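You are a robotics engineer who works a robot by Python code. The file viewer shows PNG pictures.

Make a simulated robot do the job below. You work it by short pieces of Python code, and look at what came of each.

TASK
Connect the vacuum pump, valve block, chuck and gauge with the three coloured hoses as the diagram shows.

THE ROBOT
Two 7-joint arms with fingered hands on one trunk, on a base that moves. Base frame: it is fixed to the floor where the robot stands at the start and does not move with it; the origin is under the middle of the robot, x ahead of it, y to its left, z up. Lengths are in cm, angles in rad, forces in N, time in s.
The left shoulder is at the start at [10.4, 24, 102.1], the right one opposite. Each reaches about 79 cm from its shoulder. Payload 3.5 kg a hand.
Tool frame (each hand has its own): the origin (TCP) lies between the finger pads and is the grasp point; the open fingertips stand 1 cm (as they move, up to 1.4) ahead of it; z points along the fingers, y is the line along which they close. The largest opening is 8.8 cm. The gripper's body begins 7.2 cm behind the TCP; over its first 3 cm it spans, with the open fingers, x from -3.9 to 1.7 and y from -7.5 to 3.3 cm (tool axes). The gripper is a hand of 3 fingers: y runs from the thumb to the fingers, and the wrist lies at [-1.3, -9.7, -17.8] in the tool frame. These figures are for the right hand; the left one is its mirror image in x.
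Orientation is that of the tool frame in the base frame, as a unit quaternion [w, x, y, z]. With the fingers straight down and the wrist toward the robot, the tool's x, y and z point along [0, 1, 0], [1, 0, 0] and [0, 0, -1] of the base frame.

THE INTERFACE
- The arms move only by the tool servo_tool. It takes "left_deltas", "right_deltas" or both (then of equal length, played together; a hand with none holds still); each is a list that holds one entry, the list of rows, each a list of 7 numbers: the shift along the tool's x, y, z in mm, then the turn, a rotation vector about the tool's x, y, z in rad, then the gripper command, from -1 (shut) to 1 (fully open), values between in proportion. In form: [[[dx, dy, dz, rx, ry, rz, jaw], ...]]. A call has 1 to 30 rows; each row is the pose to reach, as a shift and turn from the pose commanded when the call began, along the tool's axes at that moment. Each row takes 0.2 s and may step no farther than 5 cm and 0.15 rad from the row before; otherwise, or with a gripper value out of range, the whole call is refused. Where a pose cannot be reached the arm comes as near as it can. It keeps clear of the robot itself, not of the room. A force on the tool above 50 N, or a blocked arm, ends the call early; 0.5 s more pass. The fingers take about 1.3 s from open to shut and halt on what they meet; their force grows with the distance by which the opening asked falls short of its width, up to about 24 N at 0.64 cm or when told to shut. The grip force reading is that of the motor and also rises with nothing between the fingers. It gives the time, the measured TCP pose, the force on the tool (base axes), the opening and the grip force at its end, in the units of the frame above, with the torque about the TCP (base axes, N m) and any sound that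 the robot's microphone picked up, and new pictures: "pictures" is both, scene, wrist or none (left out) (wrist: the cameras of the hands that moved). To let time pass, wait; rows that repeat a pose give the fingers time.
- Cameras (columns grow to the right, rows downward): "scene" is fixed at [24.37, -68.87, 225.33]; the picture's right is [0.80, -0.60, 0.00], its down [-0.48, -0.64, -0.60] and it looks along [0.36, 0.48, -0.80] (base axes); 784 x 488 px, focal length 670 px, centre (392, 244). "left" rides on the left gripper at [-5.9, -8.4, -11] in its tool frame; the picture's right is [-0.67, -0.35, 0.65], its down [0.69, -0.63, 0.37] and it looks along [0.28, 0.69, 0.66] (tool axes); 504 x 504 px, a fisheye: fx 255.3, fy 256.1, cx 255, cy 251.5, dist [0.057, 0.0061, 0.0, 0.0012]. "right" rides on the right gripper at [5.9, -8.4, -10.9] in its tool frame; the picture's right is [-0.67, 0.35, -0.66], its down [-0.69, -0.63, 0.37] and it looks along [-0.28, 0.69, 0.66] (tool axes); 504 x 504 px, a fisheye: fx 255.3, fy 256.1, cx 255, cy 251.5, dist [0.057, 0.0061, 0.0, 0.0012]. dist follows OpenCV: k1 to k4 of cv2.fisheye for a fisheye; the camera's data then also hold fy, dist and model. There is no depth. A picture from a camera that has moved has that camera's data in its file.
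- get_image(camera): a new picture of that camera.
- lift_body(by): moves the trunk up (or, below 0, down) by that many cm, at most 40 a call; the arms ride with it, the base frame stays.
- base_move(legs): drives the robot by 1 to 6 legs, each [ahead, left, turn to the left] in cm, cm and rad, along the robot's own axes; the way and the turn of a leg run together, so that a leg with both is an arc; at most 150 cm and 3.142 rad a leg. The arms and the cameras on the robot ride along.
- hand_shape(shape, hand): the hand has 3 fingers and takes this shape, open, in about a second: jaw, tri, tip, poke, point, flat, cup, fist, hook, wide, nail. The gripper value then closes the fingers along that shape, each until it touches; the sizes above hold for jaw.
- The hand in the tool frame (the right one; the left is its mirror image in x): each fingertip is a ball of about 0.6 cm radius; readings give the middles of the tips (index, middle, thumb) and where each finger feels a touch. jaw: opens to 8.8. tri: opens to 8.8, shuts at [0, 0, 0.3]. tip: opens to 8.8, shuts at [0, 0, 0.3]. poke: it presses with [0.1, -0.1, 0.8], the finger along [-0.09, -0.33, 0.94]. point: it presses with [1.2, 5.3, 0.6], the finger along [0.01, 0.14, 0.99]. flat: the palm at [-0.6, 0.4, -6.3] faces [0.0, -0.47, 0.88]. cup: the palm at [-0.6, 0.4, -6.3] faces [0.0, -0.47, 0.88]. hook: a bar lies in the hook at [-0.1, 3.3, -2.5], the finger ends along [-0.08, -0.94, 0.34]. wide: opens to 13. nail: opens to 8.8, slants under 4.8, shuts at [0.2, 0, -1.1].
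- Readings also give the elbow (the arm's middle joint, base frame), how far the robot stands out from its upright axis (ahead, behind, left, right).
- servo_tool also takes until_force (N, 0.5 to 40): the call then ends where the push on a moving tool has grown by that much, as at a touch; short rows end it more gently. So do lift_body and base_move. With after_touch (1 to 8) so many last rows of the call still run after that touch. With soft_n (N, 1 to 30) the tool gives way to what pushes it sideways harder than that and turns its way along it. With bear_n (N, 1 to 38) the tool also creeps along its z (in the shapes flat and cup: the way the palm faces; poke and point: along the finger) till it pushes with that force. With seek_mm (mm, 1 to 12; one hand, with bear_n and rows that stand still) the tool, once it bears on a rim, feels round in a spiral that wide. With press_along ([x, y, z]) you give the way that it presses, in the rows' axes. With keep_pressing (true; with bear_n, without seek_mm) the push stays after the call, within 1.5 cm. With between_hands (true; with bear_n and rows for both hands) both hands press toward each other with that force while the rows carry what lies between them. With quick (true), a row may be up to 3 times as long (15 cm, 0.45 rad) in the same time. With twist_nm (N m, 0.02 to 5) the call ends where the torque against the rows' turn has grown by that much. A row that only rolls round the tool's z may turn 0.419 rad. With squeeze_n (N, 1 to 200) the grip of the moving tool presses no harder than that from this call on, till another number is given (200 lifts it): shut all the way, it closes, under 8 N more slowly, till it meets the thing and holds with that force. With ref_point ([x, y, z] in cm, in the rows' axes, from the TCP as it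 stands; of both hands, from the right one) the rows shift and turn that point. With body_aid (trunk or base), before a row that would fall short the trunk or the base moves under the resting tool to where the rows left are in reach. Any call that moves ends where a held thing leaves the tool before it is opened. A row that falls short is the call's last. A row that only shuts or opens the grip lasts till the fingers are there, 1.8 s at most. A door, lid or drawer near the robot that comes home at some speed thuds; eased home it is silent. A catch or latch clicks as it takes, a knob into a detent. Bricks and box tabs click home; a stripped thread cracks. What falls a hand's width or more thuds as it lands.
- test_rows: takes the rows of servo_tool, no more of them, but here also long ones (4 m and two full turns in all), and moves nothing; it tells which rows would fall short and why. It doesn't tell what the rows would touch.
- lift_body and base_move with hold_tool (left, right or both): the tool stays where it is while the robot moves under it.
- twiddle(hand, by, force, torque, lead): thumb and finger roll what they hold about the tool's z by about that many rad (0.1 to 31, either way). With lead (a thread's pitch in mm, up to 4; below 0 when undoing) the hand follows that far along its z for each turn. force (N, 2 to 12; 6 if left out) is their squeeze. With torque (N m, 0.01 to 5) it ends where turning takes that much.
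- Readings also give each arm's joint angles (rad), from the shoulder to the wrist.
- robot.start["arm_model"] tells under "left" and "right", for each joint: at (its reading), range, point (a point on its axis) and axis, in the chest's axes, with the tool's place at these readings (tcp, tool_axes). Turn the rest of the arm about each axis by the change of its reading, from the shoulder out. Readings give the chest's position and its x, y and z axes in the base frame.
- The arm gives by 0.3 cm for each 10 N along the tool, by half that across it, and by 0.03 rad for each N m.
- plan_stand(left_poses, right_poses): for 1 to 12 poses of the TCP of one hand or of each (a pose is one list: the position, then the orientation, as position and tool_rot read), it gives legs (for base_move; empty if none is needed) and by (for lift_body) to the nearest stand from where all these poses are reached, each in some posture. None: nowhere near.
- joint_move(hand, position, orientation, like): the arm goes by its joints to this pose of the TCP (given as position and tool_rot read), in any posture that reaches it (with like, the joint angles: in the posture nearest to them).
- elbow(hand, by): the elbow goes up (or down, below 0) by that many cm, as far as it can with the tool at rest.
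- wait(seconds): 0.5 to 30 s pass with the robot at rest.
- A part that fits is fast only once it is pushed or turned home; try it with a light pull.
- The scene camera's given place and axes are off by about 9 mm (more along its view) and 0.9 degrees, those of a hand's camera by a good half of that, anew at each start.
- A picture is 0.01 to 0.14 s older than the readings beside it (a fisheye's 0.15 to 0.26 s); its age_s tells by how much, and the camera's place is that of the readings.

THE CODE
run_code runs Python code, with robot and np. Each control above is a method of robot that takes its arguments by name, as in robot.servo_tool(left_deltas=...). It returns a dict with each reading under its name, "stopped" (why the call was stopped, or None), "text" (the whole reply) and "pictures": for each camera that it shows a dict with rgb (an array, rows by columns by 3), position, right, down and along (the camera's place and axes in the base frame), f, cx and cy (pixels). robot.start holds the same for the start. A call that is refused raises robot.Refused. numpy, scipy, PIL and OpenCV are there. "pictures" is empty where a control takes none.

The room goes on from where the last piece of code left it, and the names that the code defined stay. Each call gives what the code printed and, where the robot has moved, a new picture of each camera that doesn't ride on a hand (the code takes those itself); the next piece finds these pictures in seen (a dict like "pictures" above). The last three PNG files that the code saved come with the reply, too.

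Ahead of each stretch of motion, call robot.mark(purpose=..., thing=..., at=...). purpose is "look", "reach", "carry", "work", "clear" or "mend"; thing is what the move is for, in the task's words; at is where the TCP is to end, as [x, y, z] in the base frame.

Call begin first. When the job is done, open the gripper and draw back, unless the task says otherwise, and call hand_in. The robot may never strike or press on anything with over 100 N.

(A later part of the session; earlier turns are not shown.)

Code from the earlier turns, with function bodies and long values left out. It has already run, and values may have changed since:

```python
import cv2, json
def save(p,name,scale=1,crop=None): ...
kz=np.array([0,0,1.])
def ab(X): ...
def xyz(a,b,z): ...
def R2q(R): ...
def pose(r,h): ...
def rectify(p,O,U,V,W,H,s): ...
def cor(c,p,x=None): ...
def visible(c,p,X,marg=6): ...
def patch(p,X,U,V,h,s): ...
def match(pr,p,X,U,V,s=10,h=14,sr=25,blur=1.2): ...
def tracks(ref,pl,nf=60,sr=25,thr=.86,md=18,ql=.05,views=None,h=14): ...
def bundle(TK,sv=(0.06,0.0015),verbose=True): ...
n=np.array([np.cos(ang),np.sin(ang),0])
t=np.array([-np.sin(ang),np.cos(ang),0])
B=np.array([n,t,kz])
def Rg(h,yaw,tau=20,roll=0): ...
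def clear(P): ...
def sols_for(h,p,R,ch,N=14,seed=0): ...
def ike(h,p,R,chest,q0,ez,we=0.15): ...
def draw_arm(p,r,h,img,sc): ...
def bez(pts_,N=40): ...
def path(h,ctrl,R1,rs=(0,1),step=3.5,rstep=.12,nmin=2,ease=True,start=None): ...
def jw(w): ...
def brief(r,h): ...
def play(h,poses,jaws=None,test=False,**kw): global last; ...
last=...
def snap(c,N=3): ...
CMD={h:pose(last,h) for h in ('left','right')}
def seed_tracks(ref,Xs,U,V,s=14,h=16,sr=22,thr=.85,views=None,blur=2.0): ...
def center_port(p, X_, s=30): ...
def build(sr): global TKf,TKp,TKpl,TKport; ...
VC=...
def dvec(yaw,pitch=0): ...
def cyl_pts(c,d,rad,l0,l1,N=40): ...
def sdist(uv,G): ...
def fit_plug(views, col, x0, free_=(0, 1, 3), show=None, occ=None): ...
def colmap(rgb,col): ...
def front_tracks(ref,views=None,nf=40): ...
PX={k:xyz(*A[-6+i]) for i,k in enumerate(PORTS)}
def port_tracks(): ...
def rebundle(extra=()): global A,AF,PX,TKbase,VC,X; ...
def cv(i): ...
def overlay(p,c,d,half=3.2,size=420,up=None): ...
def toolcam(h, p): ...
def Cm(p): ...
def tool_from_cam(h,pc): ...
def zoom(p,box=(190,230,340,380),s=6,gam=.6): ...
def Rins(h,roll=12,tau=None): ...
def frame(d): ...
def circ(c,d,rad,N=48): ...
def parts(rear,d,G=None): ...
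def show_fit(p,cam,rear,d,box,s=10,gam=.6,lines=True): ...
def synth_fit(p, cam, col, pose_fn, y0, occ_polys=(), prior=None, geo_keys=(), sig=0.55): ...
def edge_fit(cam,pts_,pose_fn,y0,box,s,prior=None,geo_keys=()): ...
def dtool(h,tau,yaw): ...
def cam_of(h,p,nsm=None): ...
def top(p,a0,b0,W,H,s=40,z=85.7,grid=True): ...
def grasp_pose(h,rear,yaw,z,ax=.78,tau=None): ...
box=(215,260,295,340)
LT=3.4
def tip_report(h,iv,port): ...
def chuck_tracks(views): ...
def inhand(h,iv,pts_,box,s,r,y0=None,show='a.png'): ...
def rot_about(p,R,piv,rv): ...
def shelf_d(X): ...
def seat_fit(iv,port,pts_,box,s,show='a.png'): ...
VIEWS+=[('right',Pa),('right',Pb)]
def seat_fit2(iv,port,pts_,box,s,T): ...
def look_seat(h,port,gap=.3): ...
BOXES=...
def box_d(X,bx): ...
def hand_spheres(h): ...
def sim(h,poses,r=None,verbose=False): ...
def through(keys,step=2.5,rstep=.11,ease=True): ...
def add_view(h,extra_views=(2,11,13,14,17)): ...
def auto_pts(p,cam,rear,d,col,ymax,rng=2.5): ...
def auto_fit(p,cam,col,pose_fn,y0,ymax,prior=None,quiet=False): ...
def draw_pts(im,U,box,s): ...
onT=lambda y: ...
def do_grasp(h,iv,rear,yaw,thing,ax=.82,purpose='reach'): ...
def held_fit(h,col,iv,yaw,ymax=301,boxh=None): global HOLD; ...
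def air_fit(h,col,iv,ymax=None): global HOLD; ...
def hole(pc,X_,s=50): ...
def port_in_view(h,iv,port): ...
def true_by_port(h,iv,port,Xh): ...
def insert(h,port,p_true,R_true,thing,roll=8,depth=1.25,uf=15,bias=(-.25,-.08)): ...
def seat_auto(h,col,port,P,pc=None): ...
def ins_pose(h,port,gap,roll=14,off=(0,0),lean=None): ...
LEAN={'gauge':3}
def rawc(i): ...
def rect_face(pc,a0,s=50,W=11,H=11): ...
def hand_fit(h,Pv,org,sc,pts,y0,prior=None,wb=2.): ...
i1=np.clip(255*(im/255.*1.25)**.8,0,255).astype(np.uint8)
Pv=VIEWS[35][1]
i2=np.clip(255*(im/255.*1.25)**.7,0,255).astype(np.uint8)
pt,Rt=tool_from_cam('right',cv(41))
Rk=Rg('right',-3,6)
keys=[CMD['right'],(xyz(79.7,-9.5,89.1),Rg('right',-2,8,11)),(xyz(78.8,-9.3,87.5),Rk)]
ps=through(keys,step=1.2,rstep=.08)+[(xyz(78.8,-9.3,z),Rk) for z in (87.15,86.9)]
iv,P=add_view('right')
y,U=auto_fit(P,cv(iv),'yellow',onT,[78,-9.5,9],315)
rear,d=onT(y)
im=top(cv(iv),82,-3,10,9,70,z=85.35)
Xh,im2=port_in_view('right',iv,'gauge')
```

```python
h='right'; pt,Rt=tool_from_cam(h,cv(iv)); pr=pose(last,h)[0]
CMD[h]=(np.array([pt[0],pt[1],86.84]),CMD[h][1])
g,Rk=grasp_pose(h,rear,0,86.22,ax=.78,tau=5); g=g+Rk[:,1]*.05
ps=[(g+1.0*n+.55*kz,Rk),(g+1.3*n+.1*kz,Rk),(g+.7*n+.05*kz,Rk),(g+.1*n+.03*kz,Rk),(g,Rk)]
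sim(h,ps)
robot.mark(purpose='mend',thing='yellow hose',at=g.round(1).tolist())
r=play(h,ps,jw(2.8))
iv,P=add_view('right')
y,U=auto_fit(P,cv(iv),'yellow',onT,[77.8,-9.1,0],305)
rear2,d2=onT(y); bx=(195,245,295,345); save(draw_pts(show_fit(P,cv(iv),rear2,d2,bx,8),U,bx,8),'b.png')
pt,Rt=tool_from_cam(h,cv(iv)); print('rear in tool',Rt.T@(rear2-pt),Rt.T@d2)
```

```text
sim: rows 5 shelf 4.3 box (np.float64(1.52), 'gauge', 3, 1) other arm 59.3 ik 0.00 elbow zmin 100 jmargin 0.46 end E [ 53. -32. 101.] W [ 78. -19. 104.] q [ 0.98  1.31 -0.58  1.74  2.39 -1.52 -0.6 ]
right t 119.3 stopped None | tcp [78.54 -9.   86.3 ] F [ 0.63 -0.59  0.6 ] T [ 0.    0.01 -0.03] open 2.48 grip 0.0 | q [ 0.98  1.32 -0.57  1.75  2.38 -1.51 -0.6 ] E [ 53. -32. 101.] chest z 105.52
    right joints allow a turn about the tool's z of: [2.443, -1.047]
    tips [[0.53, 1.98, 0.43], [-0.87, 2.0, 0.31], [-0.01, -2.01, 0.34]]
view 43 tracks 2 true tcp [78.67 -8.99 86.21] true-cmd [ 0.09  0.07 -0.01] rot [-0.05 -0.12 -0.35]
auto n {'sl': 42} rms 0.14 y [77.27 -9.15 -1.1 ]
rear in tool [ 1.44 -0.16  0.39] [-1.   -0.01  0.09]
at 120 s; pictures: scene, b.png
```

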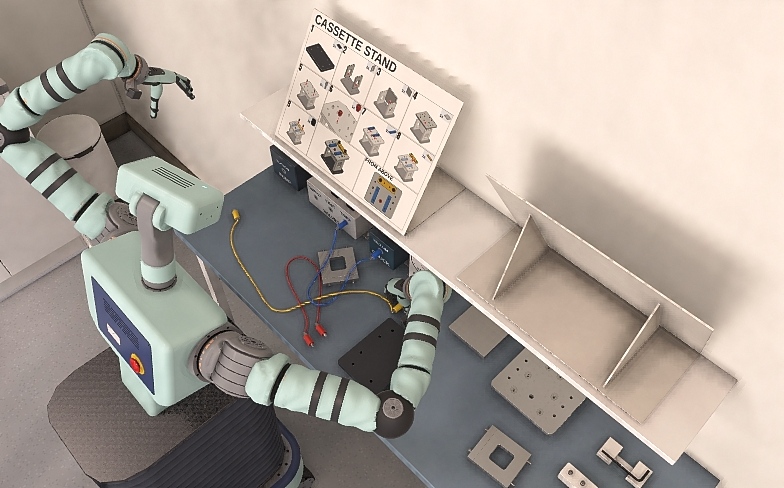

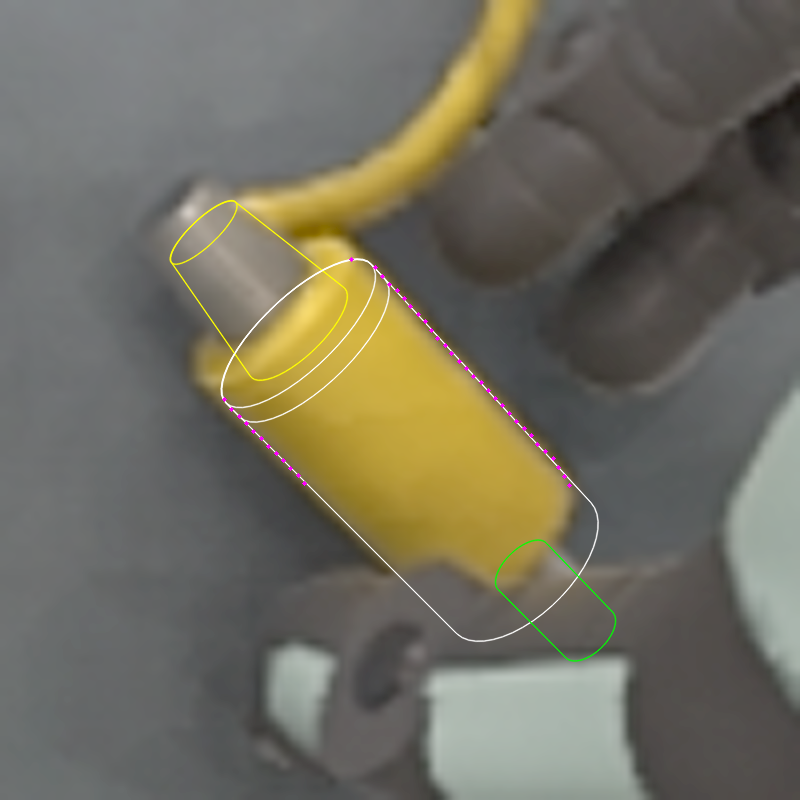

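```python
y,U=auto_fit(P,cv(iv),'yellow',onT,[77.0,-9.15,-1],305)
rear2,d2=onT(y); save(draw_pts(show_fit(P,cv(iv),rear2,d2,bx,8),U,bx,8),'b.png')
print('rear in tool',Rt.T@(rear2-pt),Rt.T@d2)
ims=[]
for z in (85.3,85.6):
    im=top(cv(iv),82,-3,10,9,70,z=z)
    for x in (.53,-.87):
        c=ab(rear2+.8*d2-x*d2); cv2.circle(im,(int((-3-(c[1]+1.2))*70),int((82-c[0])*70)),42,(0,255,0),1)
    c=ab(pt+Rt@np.array([.53,1.98,.43])); cv2.circle(im,(int((-3-c[1])*70),int((82-c[0])*70)),42,(255,0,0),1)
    c=ab(rear2); cv2.rectangle(im,(int((-3-c[1]-.7)*70),int((82-c[0]-2.6)*70)),(int((-3-c[1]+.7)*70),int((82-c[0])*70)),(255,255,255),1)
    ims.append(im)
save(np.hstack(ims),'a.png')
```

```text
auto n {'sl': 53, 'barb': 14} rms 0.26 y [76.92 -9.15 -0.5 ]
rear in tool [ 1.8  -0.17  0.35] [-1.   -0.    0.09]
at 120 s; pictures: b.png, a.png
```

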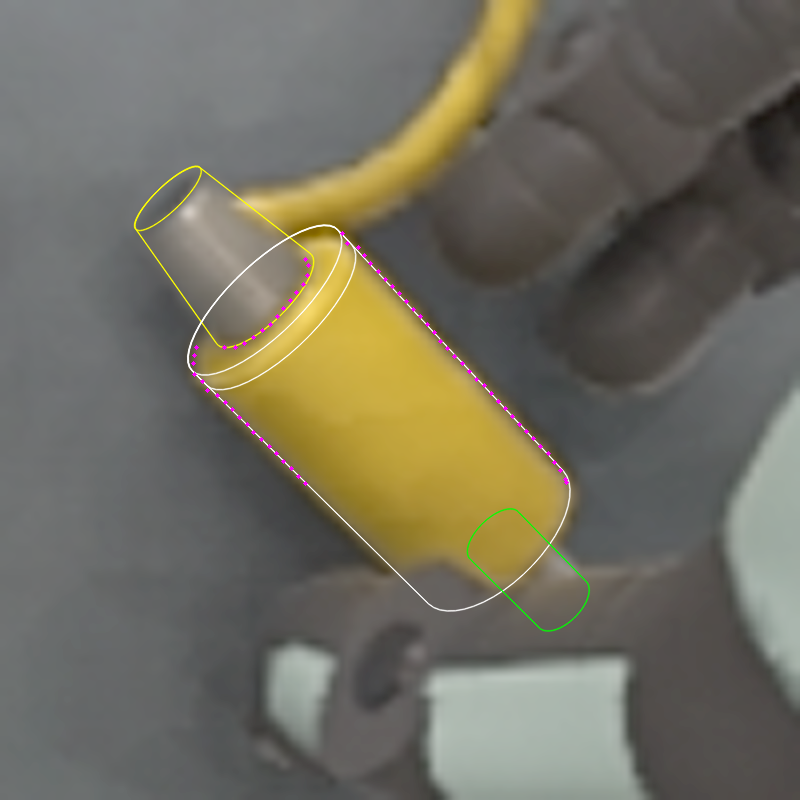

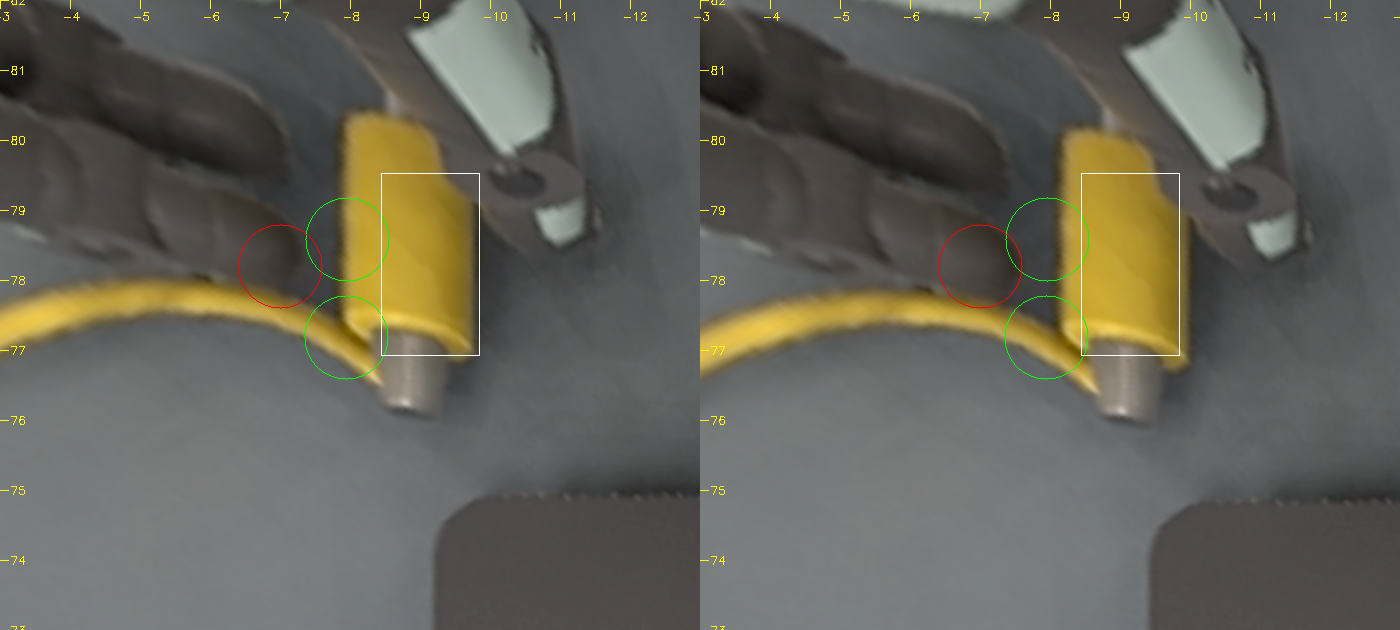

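```python
CMD[h]=((pt+CMD[h][0])/2,CMD[h][1])
piv=rear2-1.0*d2
def sw(yaw,dist,z=86.27):
    p=piv+dist*dvec(yaw); return (np.array([p[0],p[1],z]),Rg(h,yaw,5))
ps=[sw(-3,2.75),sw(-9,2.7),sw(-16,2.6),sw(-23,2.45),sw(-29,2.25),sw(-33,2.0),sw(-32,1.85),sw(-30,1.8)]
sim(h,ps); play(h,ps,jw(2.3),test=True)
robot.mark(purpose='mend',thing='yellow hose',at=ps[-1][0].round(1).tolist())
r=play(h,ps,jw(2.3))
iv,P=add_view('right')
r0=piv+dvec(-28); y,U=auto_fit(P,cv(iv),'yellow',onT,[ab(r0)[0],ab(r0)[1],-28],303)
rear2,d2=onT(y); save(draw_pts(show_fit(P,cv(iv),rear2,d2,bx,8),U,bx,8),'b.png')
pt,Rt=tool_from_cam(h,cv(iv)); print('rear in tool',Rt.T@(rear2-pt),Rt.T@d2)
```

```text
sim: rows 8 shelf 4.8 box (np.float64(3.01), 'gauge', 3, 0) other arm 59.5 ik 0.00 elbow zmin 101 jmargin 0.50 end E [ 49. -35. 104.] W [ 72. -18. 104.] q [ 0.84  1.5  -0.54  2.    2.02 -1.12 -0.12]
8 every row is in reach
right fingertips at the last pose, as now bent (base frame): [[78.4, 2.3, 85.8], [79.7, 1.8, 86.0], [77.3, -1.6, 85.9]]
right t 121.4 stopped None | tcp [77.56 -9.98 86.04] F [-0.44  0.46  0.1 ] T [-0.03  0.03  0.01] open 2.23 grip 0.1 | q [ 0.84  1.5  -0.55  2.    2.   -1.1  -0.11] E [ 49. -34. 104.] chest z 105.52
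    right joints allow a turn about the tool's z of: [1.92, -1.571]
    tips [[0.53, 1.8, 0.37], [-0.89, 1.69, 0.27], [0.03, -1.79, 0.31]]
view 44 tracks 5 true tcp [ 77.78 -10.11  86.33] true-cmd [ 0.31 -0.06  0.06] rot [ 0.05 -0.07 -0.59]
auto n {'sl': 49, 'barb': 17} rms 0.42 y [ 76.68  -9.48 -18.28]
rear in tool [ 1.32 -0.02  0.51] [-0.97  0.21  0.09]
at 121 s; pictures: scene, b.png
```

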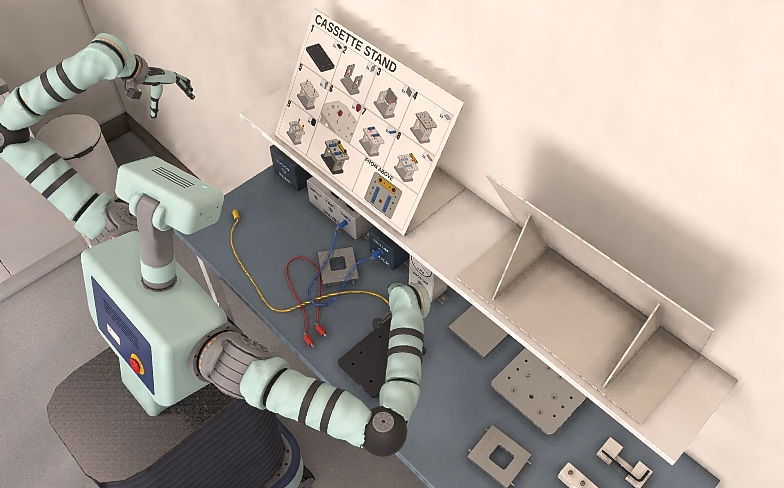

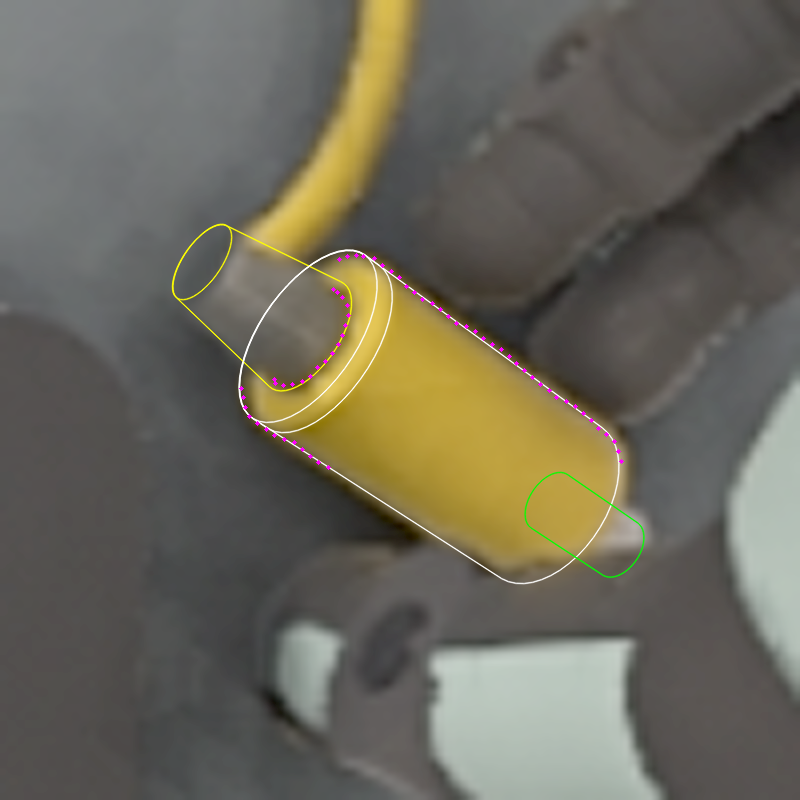

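```python
P2=snap(h); tc=toolcam(h,P2); Rk=CMD[h][1]
def onTt(y,z=86.22):   # plug on the table, in the tool frame, for a TCP height z
    c=np.array([y[0],y[1],0.]); up=Rk.T@kz; c[2]=((85.72-z)-up[:2]@c[:2])/up[2]; d=Rk.T@dvec(y[2]); return c,d
y,U=auto_fit(P2,tc,'yellow',onTt,[1.35,-.05,-18],303); print(onTt(y), ab(tool_from_cam(h,cor(h,P2))[0]))
c,d=onTt(y); mid=c+1.0*d; print('axis y at x=0',c[1]+c[0]*d[1]/-d[0])
p0=CMD[h][0]; g=p0+Rk@np.array([c[0]-.80,.05,0]); g[2]=86.22; R2=Rg(h,-27,5)
robot.mark(purpose='mend',thing='yellow hose',at=g.round(1).tolist())
r=play(h,[((p0+g)/2,Rg(h,-28.5,5)),(g,R2)],jw(2.3))
r=play(h,[(g,R2)]*5,[jw(2.3)]*2+[-1]*3,bear_n=4,squeeze_n=14)
CMD[h]=(g-.2*kz,R2)
iv,P=add_view('right'); im=held_fit(h,'yellow',iv,-27); save(im,'b.png')
```

```text
auto n {'sl': 49, 'barb': 18} rms 0.48 y [  1.38  -0.12 -18.16]
(array([ 1.38, -0.12,  0.38]), array([-0.97,  0.21,  0.09])) [77.6  -9.97 86.25]
axis y at x=0 0.17090216749147624
right t 122.1 stopped None | tcp [76.97 -9.7  86.14] F [-0.63 -0.22  0.  ] T [-0.03 -0.01  0.  ] open 2.23 grip 0.0 | q [ 0.84  1.5  -0.54  2.01  2.04 -1.12 -0.17] E [ 48. -35. 104.] chest z 105.52
    right joints allow a turn about the tool's z of: [1.92, -1.396]
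    tips [[0.53, 1.8, 0.37], [-0.89, 1.69, 0.27], [0.03, -1.79, 0.31]]
right t 124.2 stopped None | tcp [77.   -9.74 85.98] F [-0.26  0.34  3.6 ] T [-0.04 -0.02  0.  ] open 0.62 grip 14.1 | q [ 0.83  1.49 -0.54  2.01  2.03 -1.12 -0.17] E [ 49. -35. 104.] chest z 105.52
    right_touch: [[0.79, 0.31, 0.37], [-0.94, 0.69, 0.45], [-0.02, -1.06, 0.19]]
    right joints allow a turn about the tool's z of: [1.92, -1.571]
    tips [[0.66, 0.62, 0.42], [-0.97, 0.92, 0.32], [-0.12, -1.5, 0.29]]
view 45 tracks 7 true tcp [77.04 -9.75 86.06] true-cmd [ 0.03 -0.04  0.04] rot [-0.12 -0.27 -0.33]
auto n {'sl': 25, 'barb': 12} rms 0.41 y [ 75.95  -9.8  -14.88]
in tool rear [ 0.97 -0.54  0.27] d [-0.97  0.22  0.09] | touch mid y -0.28 yaw 0.22
at 124 s; pictures: scene, b.png
```

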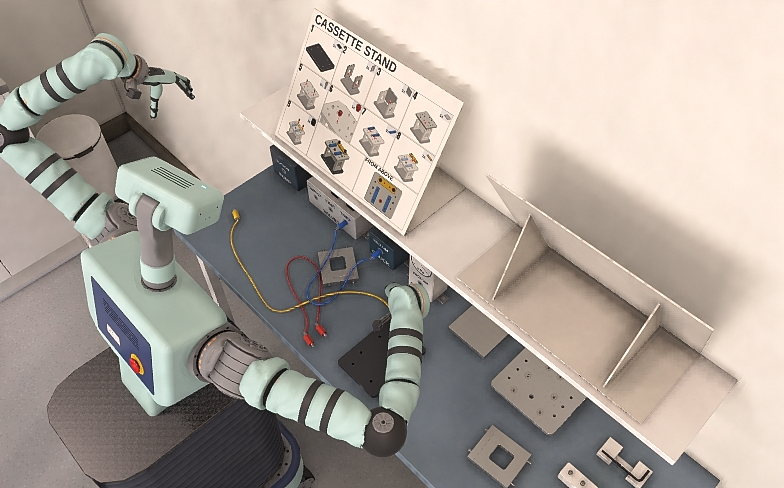

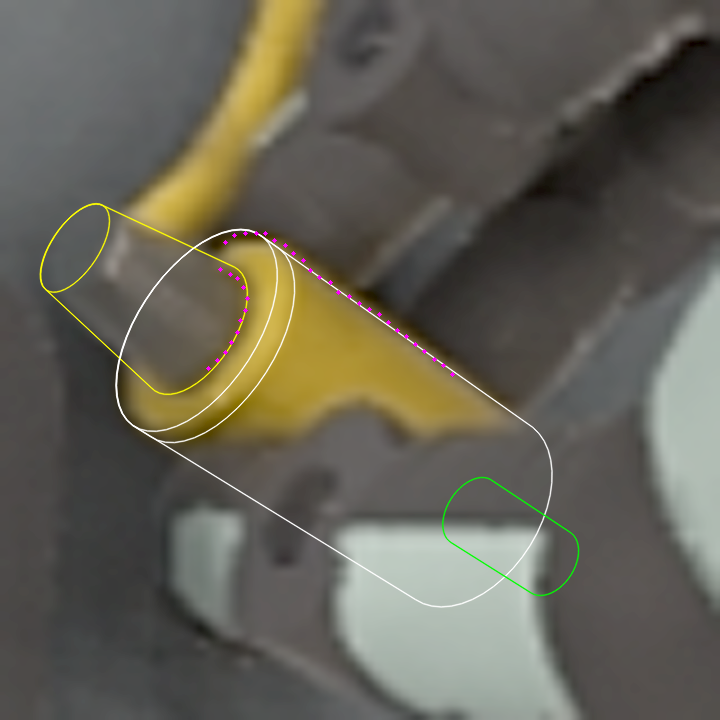

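```python
HOLD=dict(rear=np.array([.92,-.45,.32]),d=dtool(h,5.5,10))
pe,Re=ins_pose(h,'gauge',3.3,20,lean=2)
p0,R0=CMD[h]
ps=[(p0+.6*kz,R0)]+through([(p0+.6*kz,R0),(p0+2.0*kz+.3*n,Rg(h,-22,6,6)),(pe,Re)],step=1.2,rstep=.09)
sim(h,ps); play(h,ps,-1,test=True)
robot.mark(purpose='carry',thing='yellow hose',at=pe.round(1).tolist())
r=play(h,ps,-1)
iv,P=add_view('right')
Xh,im2=port_in_view('right',iv,'gauge'); save(im2,'c.png')
def big(Pv,org=(215,262),g=.8):
    im=cv2.resize(Pv['rgb'][org[1]:org[1]+60,org[0]:org[0]+60],None,fx=14,fy=14,interpolation=cv2.INTER_CUBIC); return np.clip(255*(im/255.*1.25)**g,0,255).astype(np.uint8)
save(np.hstack([big(VIEWS[45][1]),big(P)]),'a.png')
```

```text
sim: rows 8 shelf 4.6 box (np.float64(3.85), 'gauge', 7, 7) other arm 59.4 ik 0.00 elbow zmin 99 jmargin 0.28 end E [ 50. -34.  99.] W [ 77. -25. 103.] q [ 0.75  1.33 -0.33  1.71  2.58 -1.33 -0.72]
8 every row is in reach
right fingertips at the last pose, as now bent (base frame): [[79.5, 1.8, 89.7], [80.8, 1.9, 89.9], [79.9, -0.1, 89.1]]
right t 126.5 stopped None | tcp [79.31 -9.56 89.89] F [-0.44  1.27  0.5 ] T [0.   0.03 0.  ] open 0.56 grip 14.5 | q [ 0.75  1.34 -0.34  1.71  2.58 -1.31 -0.74] E [ 49. -34. 100.] chest z 105.52
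    right_touch: [[0.41, 0.36, 0.38], [-1.0, 0.53, 0.3], [-0.02, -1.01, 0.3]]
    right joints allow a turn about the tool's z of: [0.873, -0.698]
    tips [[0.43, 0.68, 0.41], [-0.97, 0.92, 0.32], [-0.12, -1.37, 0.34]]
view 46 tracks 1 true tcp [79.42 -9.58 89.91] true-cmd [ 0.17 -0.01 -0.  ] rot [ 0.03 -0.26 -0.36]
hole seen [85.01 -9.63 89.77] map [85.01 -9.72 89.53]
at 126 s; pictures: scene, c.png, a.png
```

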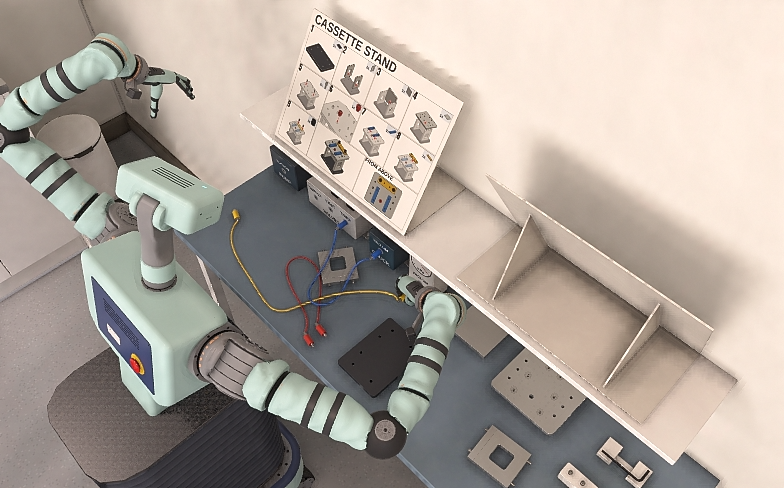

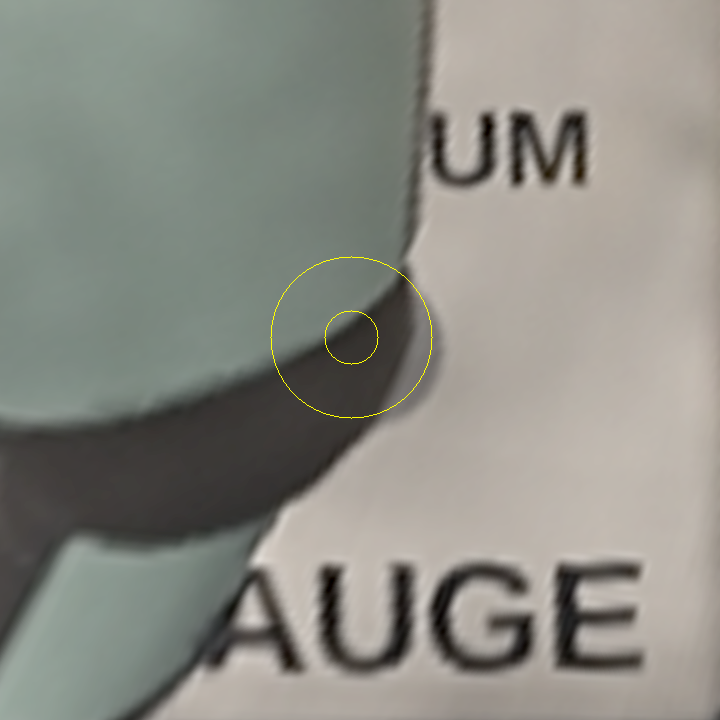

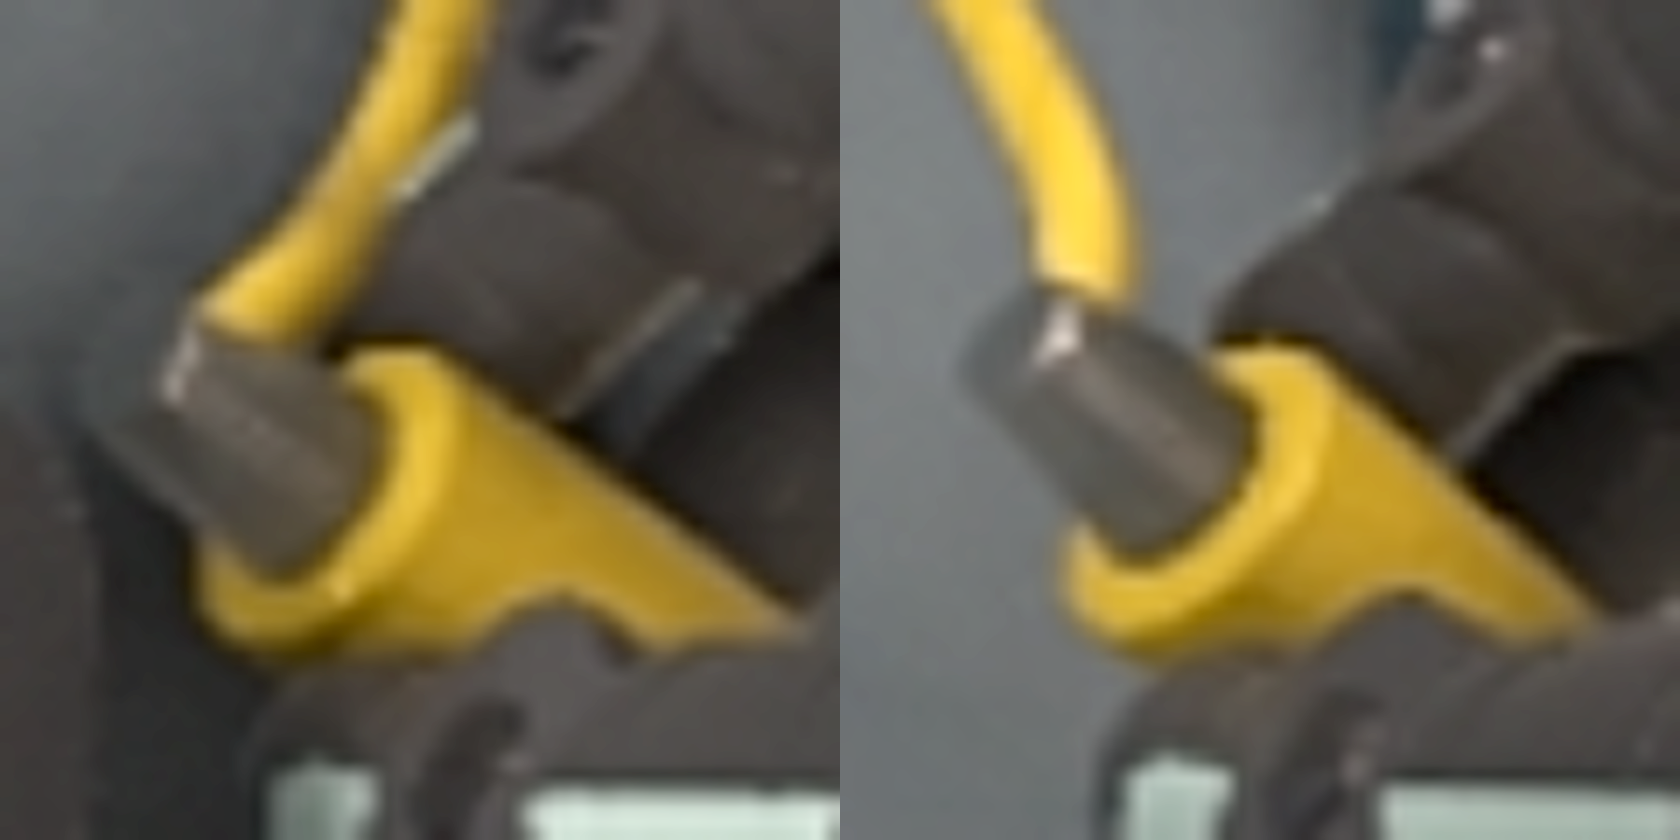

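```python
p45=dict(ring=[(197,570),(210,610),(255,640),(300,632),(360,585),(420,510),(452,440),(455,400),(430,355),(385,343),(345,360)],side=[(490,395),(640,500),(790,615)],base=[(225,545),(260,578),(300,572),(350,520),(380,460),(378,415),(355,385)],bend=[(135,367)])
sh=lambda L:[(x-840,y) for x,y in L]
p46=dict(bend=[(172,337)],ring=sh([(1062,570),(1075,610),(1115,630),(1160,618),(1230,565),(1290,495),(1325,430),(1332,390),(1310,352),(1265,342),(1225,355)]),side=sh([(1380,410),(1480,505),(1590,610),(1090,630),(1120,655)]),base=sh([(1090,520),(1120,558),(1160,560),(1210,525),(1250,470),(1258,420),(1240,385)]))
r45,d45,i45=hand_fit(h,VIEWS[45][1],(215,262),14,p45,[.95,-.5,.3,5,12],prior=lambda y:[(y[1]+abs(y[0])*np.radians(y[4])+.34)/.05])
r46,d46,i46=hand_fit(h,VIEWS[46][1],(215,262),14,p46,[.9,-.4,.3,5,9],prior=lambda y:[(y[1]+abs(y[0])*np.radians(y[4])+.27)/.05])
save(np.hstack([i45,i46]),'a.png')
def hole_by_text(pc,port,ref,wins,s=60):
    # wins: (b-offset from, to, z-offset from, to) of unoccluded lettering round the port
    Xr=hole(cv(ref),PX[port]); out=[]
    for w in wins:
        g=lambda c,X_,m:cv2.cvtColor(rectify(c,X_+(w[0]+m)*t+(w[2]+m)*kz,-t,-kz,w[0]-w[1]+2*m,w[2]-w[3]+2*m,s),cv2.COLOR_RGB2GRAY).astype(np.float32)
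        T_=g(cv(ref),Xr,0); I_=g(pc,PX[port],.5); cc=cv2.matchTemplate(I_,T_,cv2.TM_CCOEFF_NORMED); j,i=np.unravel_index(cc.argmax(),cc.shape)
        out.append(PX[port]-t*(i/s-.5)-kz*(j/s-.5)); print('  win',w,ab(out[-1]),round(float(cc.max()),2))
    return np.mean(out,0)
P2=snap(h); pc2=cor(h,P2); print('tool',ab(tool_from_cam(h,pc2)[0]),ab(tool_from_cam(h,cv(46))[0]))
W_=[(-1.0,-2.9,2.9,1.6),(-.4,-3.3,-2.2,-3.9)]
for ref in (39,42):
    Xh=hole_by_text(cv(46),'gauge',ref,W_); Xh2=hole_by_text(pc2,'gauge',ref,W_)
print(np.abs(P2['rgb'].astype(int)-P['rgb']).mean())
```

```text
y [ 0.85 -0.44  0.38  4.74 11.18  0.19] sd [0.03 0.05 0.07 1.16 0.89 0.12] rms 0.5834295770683237 tip [-2.47  0.22  0.65]
y [ 0.78 -0.33  0.34  6.31  6.37  0.19] sd [0.03 0.05 0.06 1.18 0.94 0.11] rms 0.4644164956979236 tip [-2.58  0.04  0.71]
tool [79.45 -9.58 89.97] [79.42 -9.58 89.91]
  win (-1.0, -2.9, 2.9, 1.6) [85.01 -9.69 89.66] 0.98
  win (-0.4, -3.3, -2.2, -3.9) [85.01 -9.71 89.66] 0.98
  win (-1.0, -2.9, 2.9, 1.6) [85.01 -9.71 89.73] 0.97
  win (-0.4, -3.3, -2.2, -3.9) [85.01 -9.72 89.73] 0.98
  win (-1.0, -2.9, 2.9, 1.6) [85.01 -9.69 89.63] 0.98
  win (-0.4, -3.3, -2.2, -3.9) [85.01 -9.71 89.69] 0.97
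  win (-1.0, -2.9, 2.9, 1.6) [85.01 -9.71 89.69] 0.98
  win (-0.4, -3.3, -2.2, -3.9) [85.01 -9.72 89.78] 0.97
4.489058432014781
at 126 s; pictures: a.png
```

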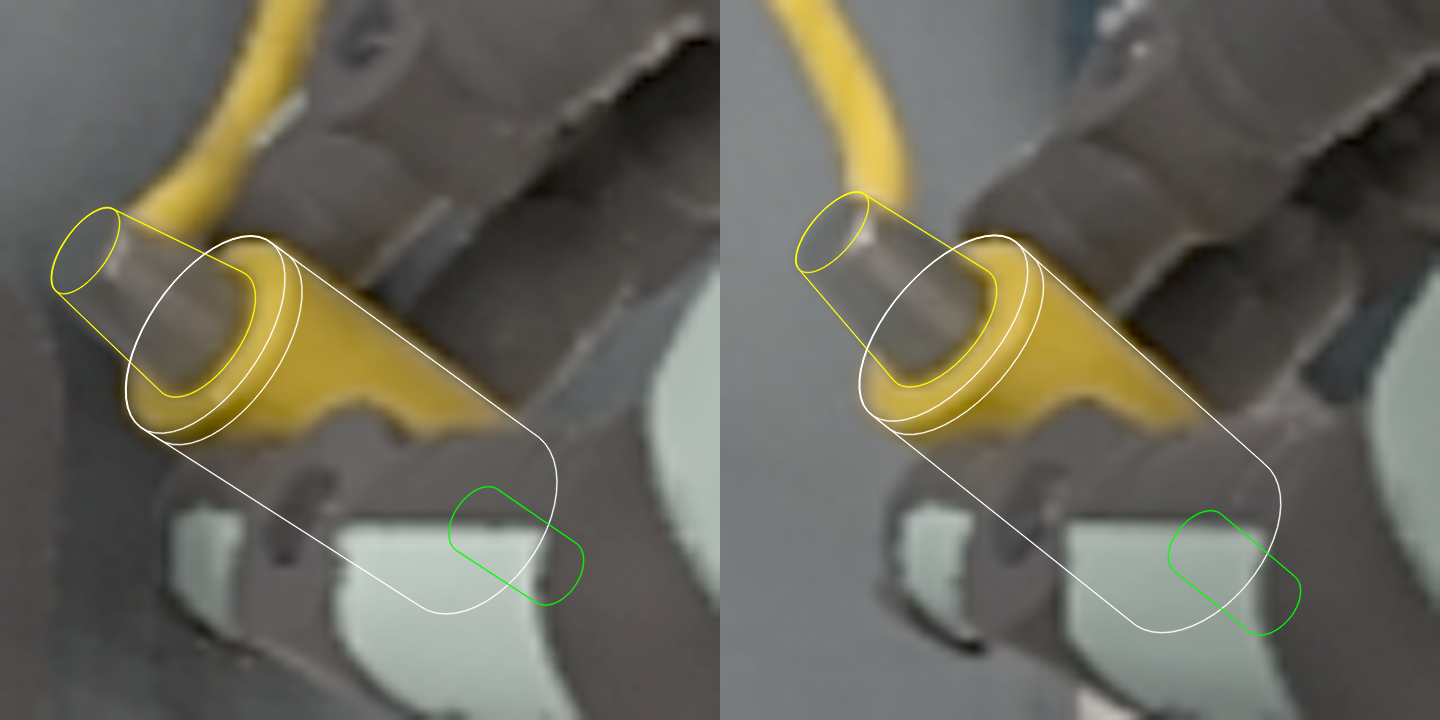

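```python
HOLD=dict(rear=np.array([.79,-.34,.34]),d=dtool(h,6.6,5.9)); print(HOLD['rear']+LT*HOLD['d'])
pc=cv(46); pt,Rt=tool_from_cam(h,pc); Xs=xyz(85.01,-9.70,89.66); u=Xs-pc['position']; Xg=Xs+u*(.11/(u@n)); print(ab(Xg))
p_true=pt-(Xg-PX['gauge']); R_true=Rt
def enter(h,port,p_true,R_true,thing,roll,lean,depth=.6,uf=5,off=(0,0),purpose='work'):
    CMD[h]=(p_true,R_true)
    pa,Ra=ins_pose(h,port,1.2,roll,off,lean)
    poses=through([(p_true,R_true),(pa,Ra)],step=.9,rstep=.05,ease=False)
    ds=[-.7,-.35,-.15]+list(np.arange(0,depth+.01,.12))
    poses+=[ins_pose(h,port,-x,roll,off,lean) for x in ds]; poses+=[poses[-1]]
    sim(h,poses)
    robot.mark(purpose=purpose,thing=thing,at=ins_pose(h,port,-.75,roll,off,lean)[0].round(1).tolist())
    r=play(h,poses,-1,until_force=uf)
    pm,Rm=pose(r,h); print('nominal tip - port',B@(pm+Rm@(HOLD['rear']+LT*HOLD['d'])-PX[port]),'mean F',B@np.array(r.get(h+'_mean force',[0,0,0])))
    return r
r=enter(h,'gauge',p_true,R_true,'yellow hose',20,2)
P=snap(h); save(np.hstack([big(VIEWS[46][1]),big(P)]),'a.png')
```

```text
[-2.57  0.01  0.73]
[85.12 -9.62 89.61]
sim: rows 13 shelf 5.6 box (np.float64(0.33), 'gauge', 8, 11) other arm 60.8 ik 0.00 elbow zmin 98 jmargin 0.25 end E [ 53. -32.  98.] W [ 81. -25. 103.] q [ 0.91  1.23 -0.41  1.52  2.6  -1.46 -0.79]
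right t 129.5 stopped stopped in row 12 (right hand): the force on the tool changed by as much as was asked; the commanded pose now lies on the row's line, as far along as the tool got | tcp [82.59 -9.56 89.98] F [-0.11 -0.79 -1.3 ] T [-0.02 -0.01 -0.05] open 0.61 grip 14.0 | q [ 0.9   1.24 -0.4   1.54  2.6  -1.45 -0.78] E [ 53. -32.  99.] chest z 105.52
    right_touch: [[0.57, 0.22, 0.26], [-1.03, 0.48, 0.49], [-0.02, -0.91, 0.34]]
    right joints allow a turn about the tool's z of: [0.873, -0.698]
    stopped in row 12 (right hand): the force on the tool changed by as much as was asked; the commanded pose now lies on the row's line, as far along as the tool got
    tips [[0.67, 0.62, 0.37], [-0.91, 0.79, 0.29], [-0.02, -1.37, 0.28]]
nominal tip - port [0.22 0.05 0.03] mean F [0. 0. 0.]
at 129 s; pictures: scene, a.png
```

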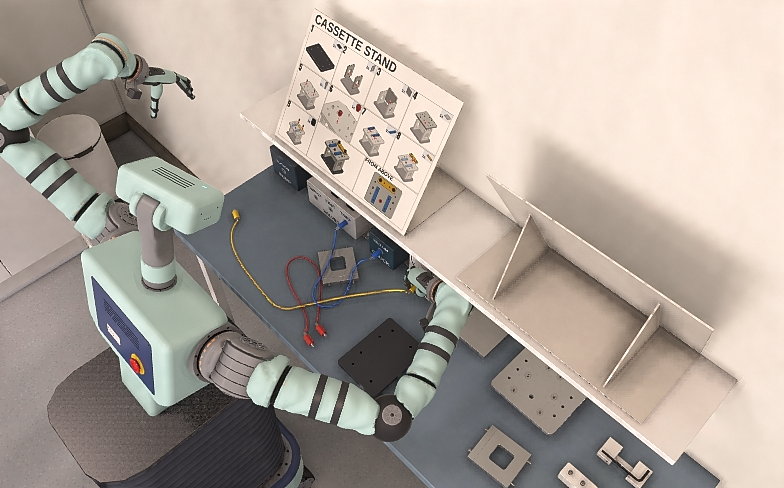

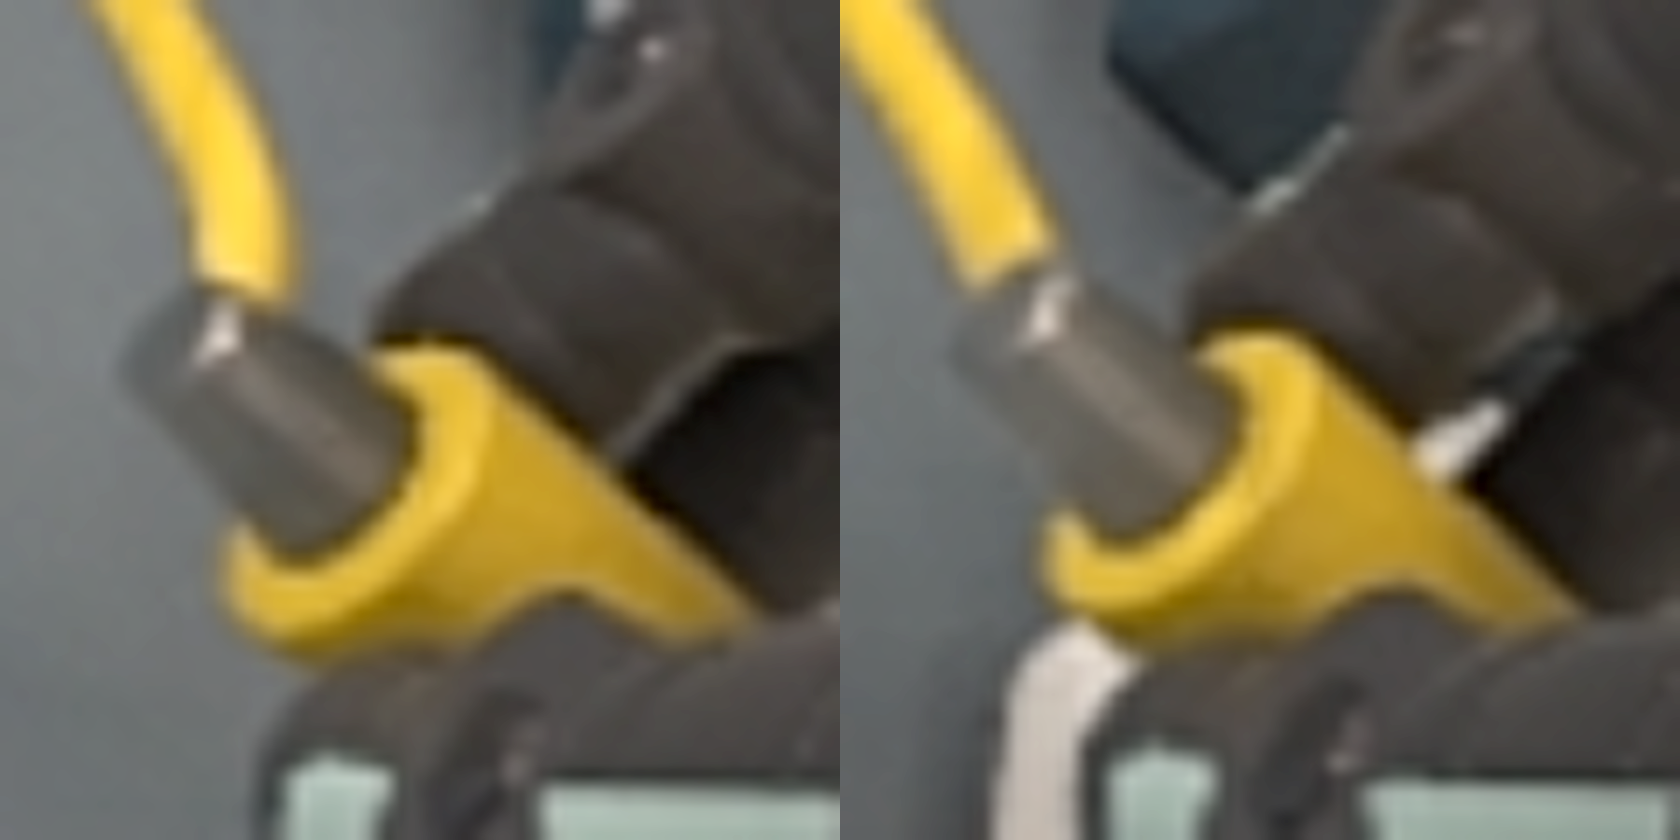

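```python
r=robot.wait(seconds=1.0); last=r; brief(r,h); print('meanF',B@np.array(r['right_mean force']) if 'right_mean force' in r else r['text'])
iv,P=add_view(h); save(np.hstack([big(VIEWS[46][1]),big(P)]),'a.png')
p47=dict(bend=[(157,320)],ring=sh([(1045,545),(1052,585),(1090,610),(1135,600),(1205,550),(1270,480),(1310,410),(1315,370),(1293,338),(1245,333),(1200,352)]),side=sh([(1360,395),(1460,495),(1580,612),(1075,612),(1120,650)]),base=sh([(1070,510),(1105,543),(1145,540),(1195,503),(1235,450),(1240,405),(1218,372)]))
r47,d47,i47=hand_fit(h,P,(215,262),14,p47,[.9,-.3,.3,5,4],prior=lambda y:[(y[1]+abs(y[0])*np.radians(y[4])+.28)/.05]); save(i47,'b.png')
Xh=hole_by_text(cv(iv),'gauge',39,[(-1.6,-3.3,-2.2,-3.9)])
pt,Rt=tool_from_cam(h,cv(iv)); print('tip - hole',B@(pt+Rt@(r47+LT*d47)-Xh),'d',B@Rt@d47)
save(P['rgb'],'c.png')
```

```text
right t 130.5 stopped None | tcp [82.6  -9.57 90.  ] F [-0.69 -1.42 -0.6 ] T [ 0.02  0.02 -0.06] open 0.61 grip 14.1 | q [ 0.9   1.24 -0.4   1.54  2.6  -1.46 -0.78] E [ 53. -32.  99.] chest z 105.52
    right_touch: [[0.64, 0.28, 0.28], [-1.09, 0.42, 0.44], [-0.04, -1.01, 0.36]]
    tips [[0.67, 0.62, 0.37], [-0.91, 0.79, 0.29], [-0.02, -1.37, 0.28]]
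meanF [-0.48 -1.59 -0.26]
view 47 tracks 4 true tcp [82.65 -9.62 90.06] true-cmd [ 0.06 -0.07  0.08] rot [-0.01 -0.09 -0.03]
y [ 0.85 -0.31  0.38  5.61  4.78  0.14] sd [0.03 0.05 0.06 1.09 0.89 0.11] rms 0.551350727226215 tip [-2.52 -0.02  0.71]
  win (-1.6, -3.3, -2.2, -3.9) [85.01 -9.76 89.58] 0.97
tip - hole [ 0.22 -0.01  0.06] d [ 1.   -0.03  0.04]
at 130 s; pictures: scene, a.png, b.png, c.png
```

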